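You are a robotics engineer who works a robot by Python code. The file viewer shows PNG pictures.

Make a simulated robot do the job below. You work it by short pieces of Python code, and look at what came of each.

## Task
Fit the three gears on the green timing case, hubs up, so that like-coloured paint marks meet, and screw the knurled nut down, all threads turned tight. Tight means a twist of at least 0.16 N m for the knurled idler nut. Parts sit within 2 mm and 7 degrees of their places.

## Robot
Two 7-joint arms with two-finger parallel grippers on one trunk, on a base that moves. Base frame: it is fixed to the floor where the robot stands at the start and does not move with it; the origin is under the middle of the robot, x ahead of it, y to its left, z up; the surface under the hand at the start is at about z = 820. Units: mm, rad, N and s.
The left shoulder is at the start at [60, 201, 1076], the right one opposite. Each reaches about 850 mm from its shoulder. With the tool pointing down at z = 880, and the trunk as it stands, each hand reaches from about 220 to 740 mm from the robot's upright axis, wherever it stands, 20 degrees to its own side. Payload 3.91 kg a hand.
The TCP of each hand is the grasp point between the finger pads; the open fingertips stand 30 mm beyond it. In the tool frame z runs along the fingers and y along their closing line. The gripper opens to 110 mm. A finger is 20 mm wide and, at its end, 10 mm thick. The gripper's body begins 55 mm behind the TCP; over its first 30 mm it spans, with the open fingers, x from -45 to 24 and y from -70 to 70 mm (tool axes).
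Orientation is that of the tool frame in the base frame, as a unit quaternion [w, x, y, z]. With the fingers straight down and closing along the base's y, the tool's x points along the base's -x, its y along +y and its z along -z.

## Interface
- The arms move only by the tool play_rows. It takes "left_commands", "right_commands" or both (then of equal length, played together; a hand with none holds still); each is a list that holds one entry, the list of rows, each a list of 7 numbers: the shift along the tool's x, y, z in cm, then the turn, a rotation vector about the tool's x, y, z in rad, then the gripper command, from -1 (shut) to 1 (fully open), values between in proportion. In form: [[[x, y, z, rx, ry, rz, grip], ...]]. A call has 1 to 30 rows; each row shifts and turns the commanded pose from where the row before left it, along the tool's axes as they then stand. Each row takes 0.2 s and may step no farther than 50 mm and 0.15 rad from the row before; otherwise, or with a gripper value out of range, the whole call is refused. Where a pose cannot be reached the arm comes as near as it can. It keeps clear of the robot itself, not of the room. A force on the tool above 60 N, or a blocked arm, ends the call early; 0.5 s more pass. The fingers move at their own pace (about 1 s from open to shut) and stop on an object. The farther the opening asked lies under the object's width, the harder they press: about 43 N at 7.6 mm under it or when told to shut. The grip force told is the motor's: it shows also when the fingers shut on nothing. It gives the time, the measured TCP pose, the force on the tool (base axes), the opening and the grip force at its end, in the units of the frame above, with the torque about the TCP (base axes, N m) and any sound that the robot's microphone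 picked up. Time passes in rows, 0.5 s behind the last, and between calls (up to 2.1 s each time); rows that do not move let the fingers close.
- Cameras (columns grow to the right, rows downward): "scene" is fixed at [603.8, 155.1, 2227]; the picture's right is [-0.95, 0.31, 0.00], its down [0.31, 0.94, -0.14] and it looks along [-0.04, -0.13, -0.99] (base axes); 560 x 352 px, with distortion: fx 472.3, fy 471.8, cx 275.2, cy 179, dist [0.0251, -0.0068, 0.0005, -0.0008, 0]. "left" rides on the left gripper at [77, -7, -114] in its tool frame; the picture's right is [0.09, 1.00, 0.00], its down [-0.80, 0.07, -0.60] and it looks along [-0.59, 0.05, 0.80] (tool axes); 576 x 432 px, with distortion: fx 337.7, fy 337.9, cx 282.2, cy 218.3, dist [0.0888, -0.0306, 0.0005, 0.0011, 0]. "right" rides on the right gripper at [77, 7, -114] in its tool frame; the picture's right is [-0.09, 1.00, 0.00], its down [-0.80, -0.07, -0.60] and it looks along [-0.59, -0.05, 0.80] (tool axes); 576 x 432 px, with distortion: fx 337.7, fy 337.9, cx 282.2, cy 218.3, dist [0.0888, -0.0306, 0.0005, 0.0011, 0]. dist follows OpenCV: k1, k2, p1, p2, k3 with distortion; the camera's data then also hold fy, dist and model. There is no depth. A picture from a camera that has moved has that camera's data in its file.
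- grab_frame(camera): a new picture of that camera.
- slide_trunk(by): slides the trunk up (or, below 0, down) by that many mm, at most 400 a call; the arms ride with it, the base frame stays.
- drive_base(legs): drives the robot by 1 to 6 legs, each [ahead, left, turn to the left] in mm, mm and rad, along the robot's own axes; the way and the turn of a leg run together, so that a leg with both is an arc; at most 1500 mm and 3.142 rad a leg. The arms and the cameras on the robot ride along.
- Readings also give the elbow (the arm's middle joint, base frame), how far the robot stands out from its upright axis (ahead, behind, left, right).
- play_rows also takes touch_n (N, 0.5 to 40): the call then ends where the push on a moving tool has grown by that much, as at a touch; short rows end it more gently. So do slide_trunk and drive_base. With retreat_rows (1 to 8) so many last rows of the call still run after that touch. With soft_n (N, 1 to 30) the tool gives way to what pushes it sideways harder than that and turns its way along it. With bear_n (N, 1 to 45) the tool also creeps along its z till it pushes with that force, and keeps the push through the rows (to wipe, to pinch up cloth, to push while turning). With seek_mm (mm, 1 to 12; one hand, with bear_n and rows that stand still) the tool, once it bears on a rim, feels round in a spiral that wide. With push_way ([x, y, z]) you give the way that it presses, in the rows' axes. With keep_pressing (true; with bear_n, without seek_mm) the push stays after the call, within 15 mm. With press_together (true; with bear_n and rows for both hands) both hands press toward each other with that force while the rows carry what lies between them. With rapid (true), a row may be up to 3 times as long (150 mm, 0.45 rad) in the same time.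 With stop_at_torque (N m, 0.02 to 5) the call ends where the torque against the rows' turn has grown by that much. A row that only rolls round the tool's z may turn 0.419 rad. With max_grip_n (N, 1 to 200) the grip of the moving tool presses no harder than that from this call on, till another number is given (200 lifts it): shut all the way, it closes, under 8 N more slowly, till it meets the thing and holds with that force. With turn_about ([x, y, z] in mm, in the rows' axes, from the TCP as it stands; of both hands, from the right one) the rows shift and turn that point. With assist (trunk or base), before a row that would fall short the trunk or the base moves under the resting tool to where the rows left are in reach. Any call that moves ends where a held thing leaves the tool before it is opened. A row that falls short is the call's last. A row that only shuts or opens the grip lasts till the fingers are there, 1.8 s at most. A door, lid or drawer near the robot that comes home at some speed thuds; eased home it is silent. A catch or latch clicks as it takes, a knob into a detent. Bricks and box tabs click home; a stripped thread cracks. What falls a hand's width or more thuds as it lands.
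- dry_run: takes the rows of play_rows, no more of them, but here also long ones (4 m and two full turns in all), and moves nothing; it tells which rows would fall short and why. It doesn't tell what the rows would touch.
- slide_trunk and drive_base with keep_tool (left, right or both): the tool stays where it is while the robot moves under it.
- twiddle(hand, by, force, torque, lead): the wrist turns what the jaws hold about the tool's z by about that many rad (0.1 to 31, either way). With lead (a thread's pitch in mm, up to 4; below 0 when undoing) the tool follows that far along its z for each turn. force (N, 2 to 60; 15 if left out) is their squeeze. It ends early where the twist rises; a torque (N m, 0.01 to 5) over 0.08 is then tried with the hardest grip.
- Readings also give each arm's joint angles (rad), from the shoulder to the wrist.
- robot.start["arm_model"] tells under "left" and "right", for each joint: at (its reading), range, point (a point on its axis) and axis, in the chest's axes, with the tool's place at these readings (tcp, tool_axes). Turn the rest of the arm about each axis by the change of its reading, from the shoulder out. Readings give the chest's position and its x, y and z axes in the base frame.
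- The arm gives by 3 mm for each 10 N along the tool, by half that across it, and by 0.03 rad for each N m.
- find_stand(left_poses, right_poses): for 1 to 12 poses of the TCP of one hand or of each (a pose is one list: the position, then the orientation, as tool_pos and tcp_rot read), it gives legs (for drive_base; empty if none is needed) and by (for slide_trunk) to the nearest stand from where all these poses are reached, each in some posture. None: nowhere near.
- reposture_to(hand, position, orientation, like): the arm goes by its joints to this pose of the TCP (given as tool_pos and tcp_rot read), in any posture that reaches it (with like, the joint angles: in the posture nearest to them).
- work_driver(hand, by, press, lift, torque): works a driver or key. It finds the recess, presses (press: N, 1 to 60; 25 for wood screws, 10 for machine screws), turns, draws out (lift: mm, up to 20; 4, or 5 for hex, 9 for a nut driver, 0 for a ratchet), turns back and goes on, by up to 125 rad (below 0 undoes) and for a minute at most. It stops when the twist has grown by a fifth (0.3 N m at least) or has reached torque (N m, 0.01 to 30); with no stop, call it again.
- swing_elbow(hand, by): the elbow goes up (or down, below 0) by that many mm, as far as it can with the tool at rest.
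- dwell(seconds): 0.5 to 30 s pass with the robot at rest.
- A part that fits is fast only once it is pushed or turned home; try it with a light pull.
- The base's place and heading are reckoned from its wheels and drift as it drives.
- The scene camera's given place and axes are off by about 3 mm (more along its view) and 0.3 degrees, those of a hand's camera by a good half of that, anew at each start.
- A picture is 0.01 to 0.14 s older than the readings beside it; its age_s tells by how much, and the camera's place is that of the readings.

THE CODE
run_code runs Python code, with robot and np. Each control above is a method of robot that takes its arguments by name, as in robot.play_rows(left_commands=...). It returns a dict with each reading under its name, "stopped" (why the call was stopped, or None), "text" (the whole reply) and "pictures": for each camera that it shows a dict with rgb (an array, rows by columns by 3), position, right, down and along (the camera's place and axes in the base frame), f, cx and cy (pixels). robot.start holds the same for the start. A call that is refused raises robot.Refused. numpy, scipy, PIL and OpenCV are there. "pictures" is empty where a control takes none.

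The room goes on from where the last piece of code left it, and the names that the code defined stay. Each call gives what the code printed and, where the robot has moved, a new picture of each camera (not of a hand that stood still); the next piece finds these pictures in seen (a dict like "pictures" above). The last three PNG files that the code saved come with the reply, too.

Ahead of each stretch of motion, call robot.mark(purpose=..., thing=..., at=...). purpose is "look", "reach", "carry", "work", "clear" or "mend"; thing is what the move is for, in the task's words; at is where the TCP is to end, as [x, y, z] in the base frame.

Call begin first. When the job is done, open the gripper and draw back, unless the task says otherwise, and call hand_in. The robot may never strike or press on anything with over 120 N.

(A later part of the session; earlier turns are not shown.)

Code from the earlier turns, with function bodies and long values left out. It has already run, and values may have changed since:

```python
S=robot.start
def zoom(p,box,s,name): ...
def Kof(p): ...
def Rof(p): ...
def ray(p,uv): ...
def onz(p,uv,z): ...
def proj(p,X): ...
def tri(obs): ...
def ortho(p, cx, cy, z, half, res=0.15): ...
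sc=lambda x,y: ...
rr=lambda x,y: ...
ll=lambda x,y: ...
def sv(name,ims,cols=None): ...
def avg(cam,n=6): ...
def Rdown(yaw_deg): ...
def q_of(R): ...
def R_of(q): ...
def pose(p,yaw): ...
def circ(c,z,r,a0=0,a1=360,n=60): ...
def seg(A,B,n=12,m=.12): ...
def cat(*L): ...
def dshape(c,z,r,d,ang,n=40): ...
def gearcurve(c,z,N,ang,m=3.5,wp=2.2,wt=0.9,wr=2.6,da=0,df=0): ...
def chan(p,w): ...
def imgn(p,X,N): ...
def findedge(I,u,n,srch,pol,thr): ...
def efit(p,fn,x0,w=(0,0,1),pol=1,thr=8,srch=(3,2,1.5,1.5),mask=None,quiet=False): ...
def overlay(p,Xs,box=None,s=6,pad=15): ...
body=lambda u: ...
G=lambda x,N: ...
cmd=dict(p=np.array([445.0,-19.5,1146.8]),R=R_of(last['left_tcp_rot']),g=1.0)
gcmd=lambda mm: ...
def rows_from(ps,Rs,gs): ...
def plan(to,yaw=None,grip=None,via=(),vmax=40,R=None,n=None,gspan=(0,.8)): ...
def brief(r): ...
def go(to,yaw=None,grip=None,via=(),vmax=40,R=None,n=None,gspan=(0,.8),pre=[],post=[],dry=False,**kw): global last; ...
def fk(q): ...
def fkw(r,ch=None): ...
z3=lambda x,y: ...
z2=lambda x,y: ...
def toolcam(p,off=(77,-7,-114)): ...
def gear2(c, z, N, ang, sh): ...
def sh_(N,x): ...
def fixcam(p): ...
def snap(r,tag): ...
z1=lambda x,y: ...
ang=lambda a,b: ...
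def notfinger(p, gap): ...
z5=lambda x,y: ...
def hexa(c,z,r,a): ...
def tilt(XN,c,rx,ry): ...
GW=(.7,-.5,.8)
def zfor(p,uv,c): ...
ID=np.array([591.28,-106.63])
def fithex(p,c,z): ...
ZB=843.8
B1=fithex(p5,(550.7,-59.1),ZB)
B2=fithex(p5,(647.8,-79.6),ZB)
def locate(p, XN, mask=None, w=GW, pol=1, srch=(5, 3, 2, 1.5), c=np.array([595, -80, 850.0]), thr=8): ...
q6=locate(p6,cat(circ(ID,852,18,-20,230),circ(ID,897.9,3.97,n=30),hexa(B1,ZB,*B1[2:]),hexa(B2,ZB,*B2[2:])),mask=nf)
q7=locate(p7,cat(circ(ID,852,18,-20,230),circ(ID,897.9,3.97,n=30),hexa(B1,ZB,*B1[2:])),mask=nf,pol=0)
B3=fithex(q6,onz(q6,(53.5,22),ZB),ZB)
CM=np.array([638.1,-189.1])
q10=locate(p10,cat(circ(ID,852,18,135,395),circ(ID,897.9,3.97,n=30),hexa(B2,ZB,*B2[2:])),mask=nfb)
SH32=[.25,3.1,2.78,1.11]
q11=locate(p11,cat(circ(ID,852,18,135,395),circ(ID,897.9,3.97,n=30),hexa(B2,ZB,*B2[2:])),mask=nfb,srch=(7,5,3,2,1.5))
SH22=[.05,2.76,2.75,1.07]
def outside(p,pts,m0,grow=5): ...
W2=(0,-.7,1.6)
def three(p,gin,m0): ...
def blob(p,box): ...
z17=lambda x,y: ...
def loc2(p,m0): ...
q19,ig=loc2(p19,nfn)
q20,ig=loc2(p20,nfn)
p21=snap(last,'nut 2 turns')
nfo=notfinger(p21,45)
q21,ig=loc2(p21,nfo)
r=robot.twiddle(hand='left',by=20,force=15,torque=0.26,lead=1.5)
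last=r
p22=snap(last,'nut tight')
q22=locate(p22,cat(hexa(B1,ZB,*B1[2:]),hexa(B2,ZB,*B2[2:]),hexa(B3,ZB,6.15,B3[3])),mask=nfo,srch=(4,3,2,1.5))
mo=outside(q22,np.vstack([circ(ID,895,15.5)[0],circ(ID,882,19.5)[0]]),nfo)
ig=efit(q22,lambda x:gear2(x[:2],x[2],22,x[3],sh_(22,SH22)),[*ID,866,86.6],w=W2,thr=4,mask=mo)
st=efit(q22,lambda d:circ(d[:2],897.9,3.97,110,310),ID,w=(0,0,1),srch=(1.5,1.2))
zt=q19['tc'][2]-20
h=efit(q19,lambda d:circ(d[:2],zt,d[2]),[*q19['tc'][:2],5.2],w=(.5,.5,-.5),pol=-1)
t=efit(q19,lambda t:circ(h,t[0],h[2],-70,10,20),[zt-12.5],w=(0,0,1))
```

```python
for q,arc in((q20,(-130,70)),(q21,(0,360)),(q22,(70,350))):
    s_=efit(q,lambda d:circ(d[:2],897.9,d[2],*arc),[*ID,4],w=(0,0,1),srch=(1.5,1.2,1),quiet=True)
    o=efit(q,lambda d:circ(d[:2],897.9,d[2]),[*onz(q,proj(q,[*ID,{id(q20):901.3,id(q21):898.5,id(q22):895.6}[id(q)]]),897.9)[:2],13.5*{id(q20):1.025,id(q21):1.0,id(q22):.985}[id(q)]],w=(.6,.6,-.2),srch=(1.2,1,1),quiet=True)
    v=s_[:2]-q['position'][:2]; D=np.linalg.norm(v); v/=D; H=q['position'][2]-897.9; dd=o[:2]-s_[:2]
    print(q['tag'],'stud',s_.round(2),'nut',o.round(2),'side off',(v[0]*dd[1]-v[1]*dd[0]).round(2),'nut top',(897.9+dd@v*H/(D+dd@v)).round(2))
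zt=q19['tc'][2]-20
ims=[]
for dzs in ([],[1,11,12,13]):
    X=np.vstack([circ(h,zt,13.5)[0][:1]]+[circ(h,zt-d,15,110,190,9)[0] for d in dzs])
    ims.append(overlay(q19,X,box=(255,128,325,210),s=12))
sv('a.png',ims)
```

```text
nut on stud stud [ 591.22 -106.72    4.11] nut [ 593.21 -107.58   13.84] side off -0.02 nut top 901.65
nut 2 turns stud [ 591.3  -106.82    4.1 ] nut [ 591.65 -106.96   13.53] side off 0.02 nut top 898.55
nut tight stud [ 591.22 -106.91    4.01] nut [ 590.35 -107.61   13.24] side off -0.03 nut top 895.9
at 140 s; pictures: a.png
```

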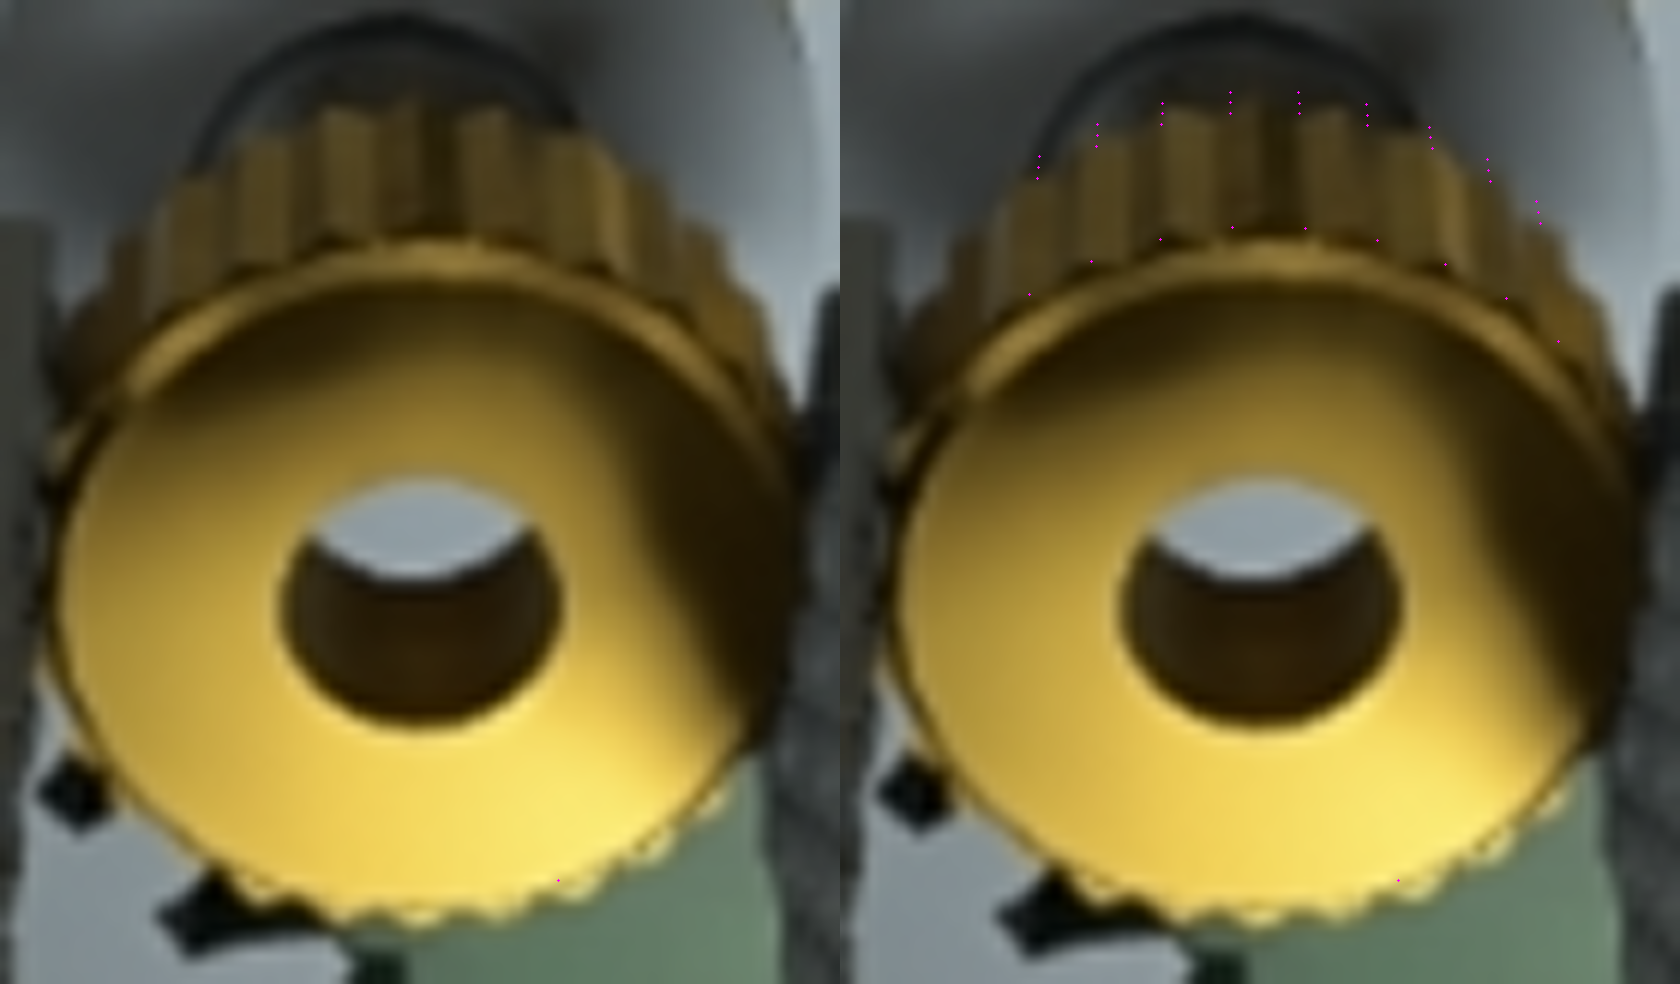

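```python
cmd.update(p=np.array([591.3,-106.7,915.5]),R=R_of(last['left_tcp_rot']),g=gcmd(44.5))
to=np.array([490,10,1080.]); via=[[591.3,-106.7,1030]]
print(robot.dry_run(left_commands=[plan(to,0,1.0,via=via)[0]])['text'])
robot.mark(purpose='clear',thing='knurled nut',at=to.tolist())
go(to,0,1.0,via=via,gspan=(.25,1))
s_=avg('scene'); zoom(s_,(190,95,290,205),9,'a.png')
pe=snap(last,'end'); zoom(pe,(0,60,300,260),5,'b.png')
```

```text
every row is in reach
t 142.3 stop None | pos [489.0, 9.8, 1079.4] cmd [ 490.   10. 1080.] yaw/tilt [ 0.11 -0.11 -0.34] | F [0.5, -0.3, 0.8] M [0.0, -0.01, -0.02] gap 110.0 0.1 | q [-0.419, 0.14, -0.49, 1.808, -0.302, 1.197, 0.651] chest [2.0, -0.5, 1075.9]
    left joints allow a turn about the tool's z of [3.665, -2.443]
end cmd [ 490.   10. 1080.] read [ 489.     9.8 1079.4] fk [ 487.3    9.1 1079.7] fromcam [ 487.7    9.4 1078.9] [ 0.11  0.06 -0.11]
at 142 s; pictures: scene, left, a.png, b.png
```

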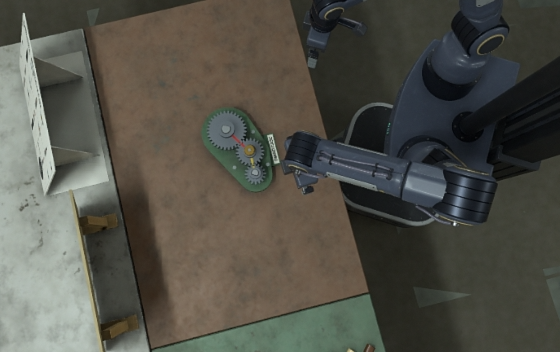

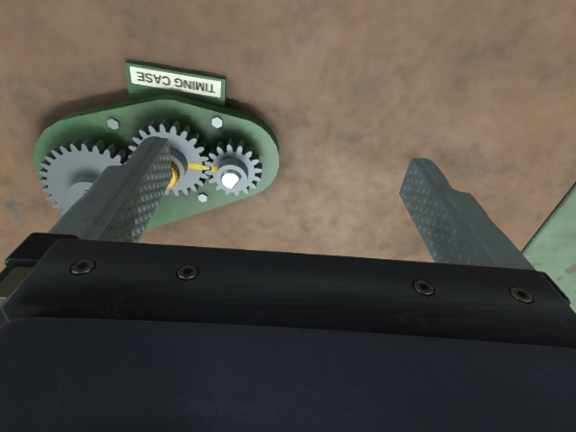

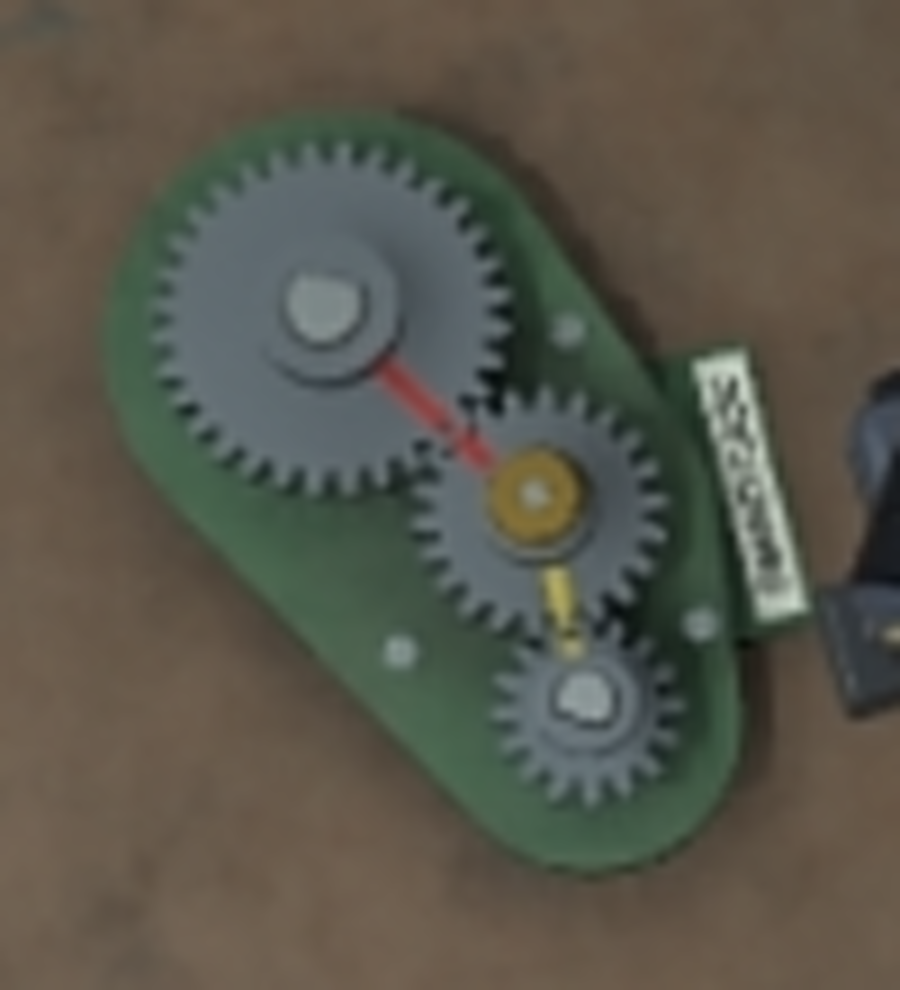

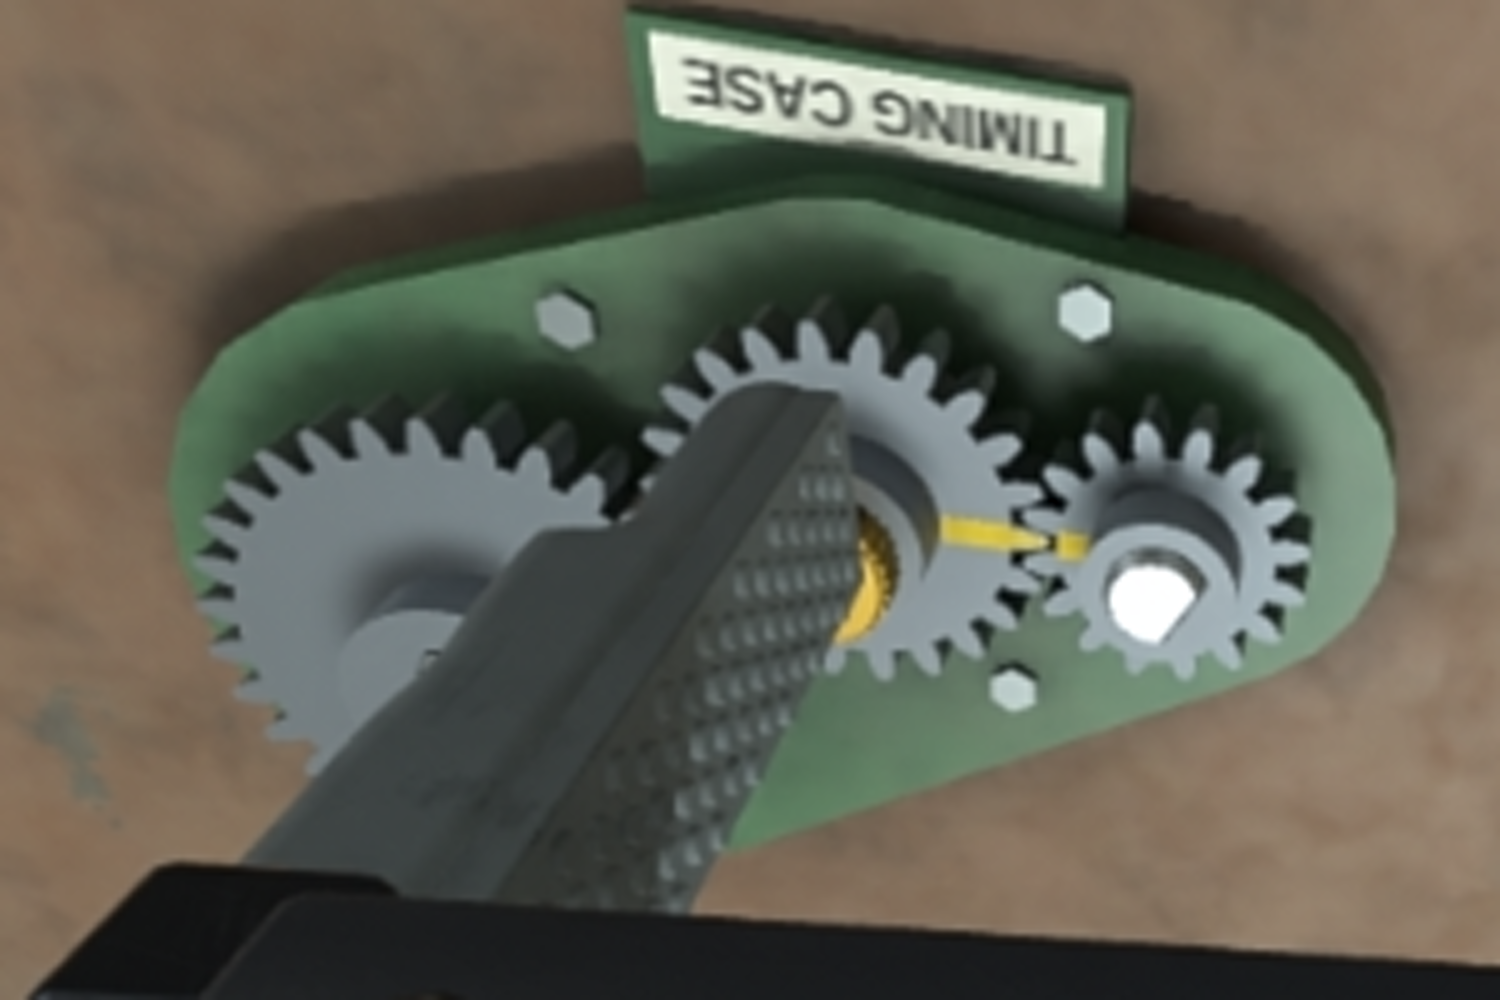

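Request:
hand_in()

```text
Handed in.
```

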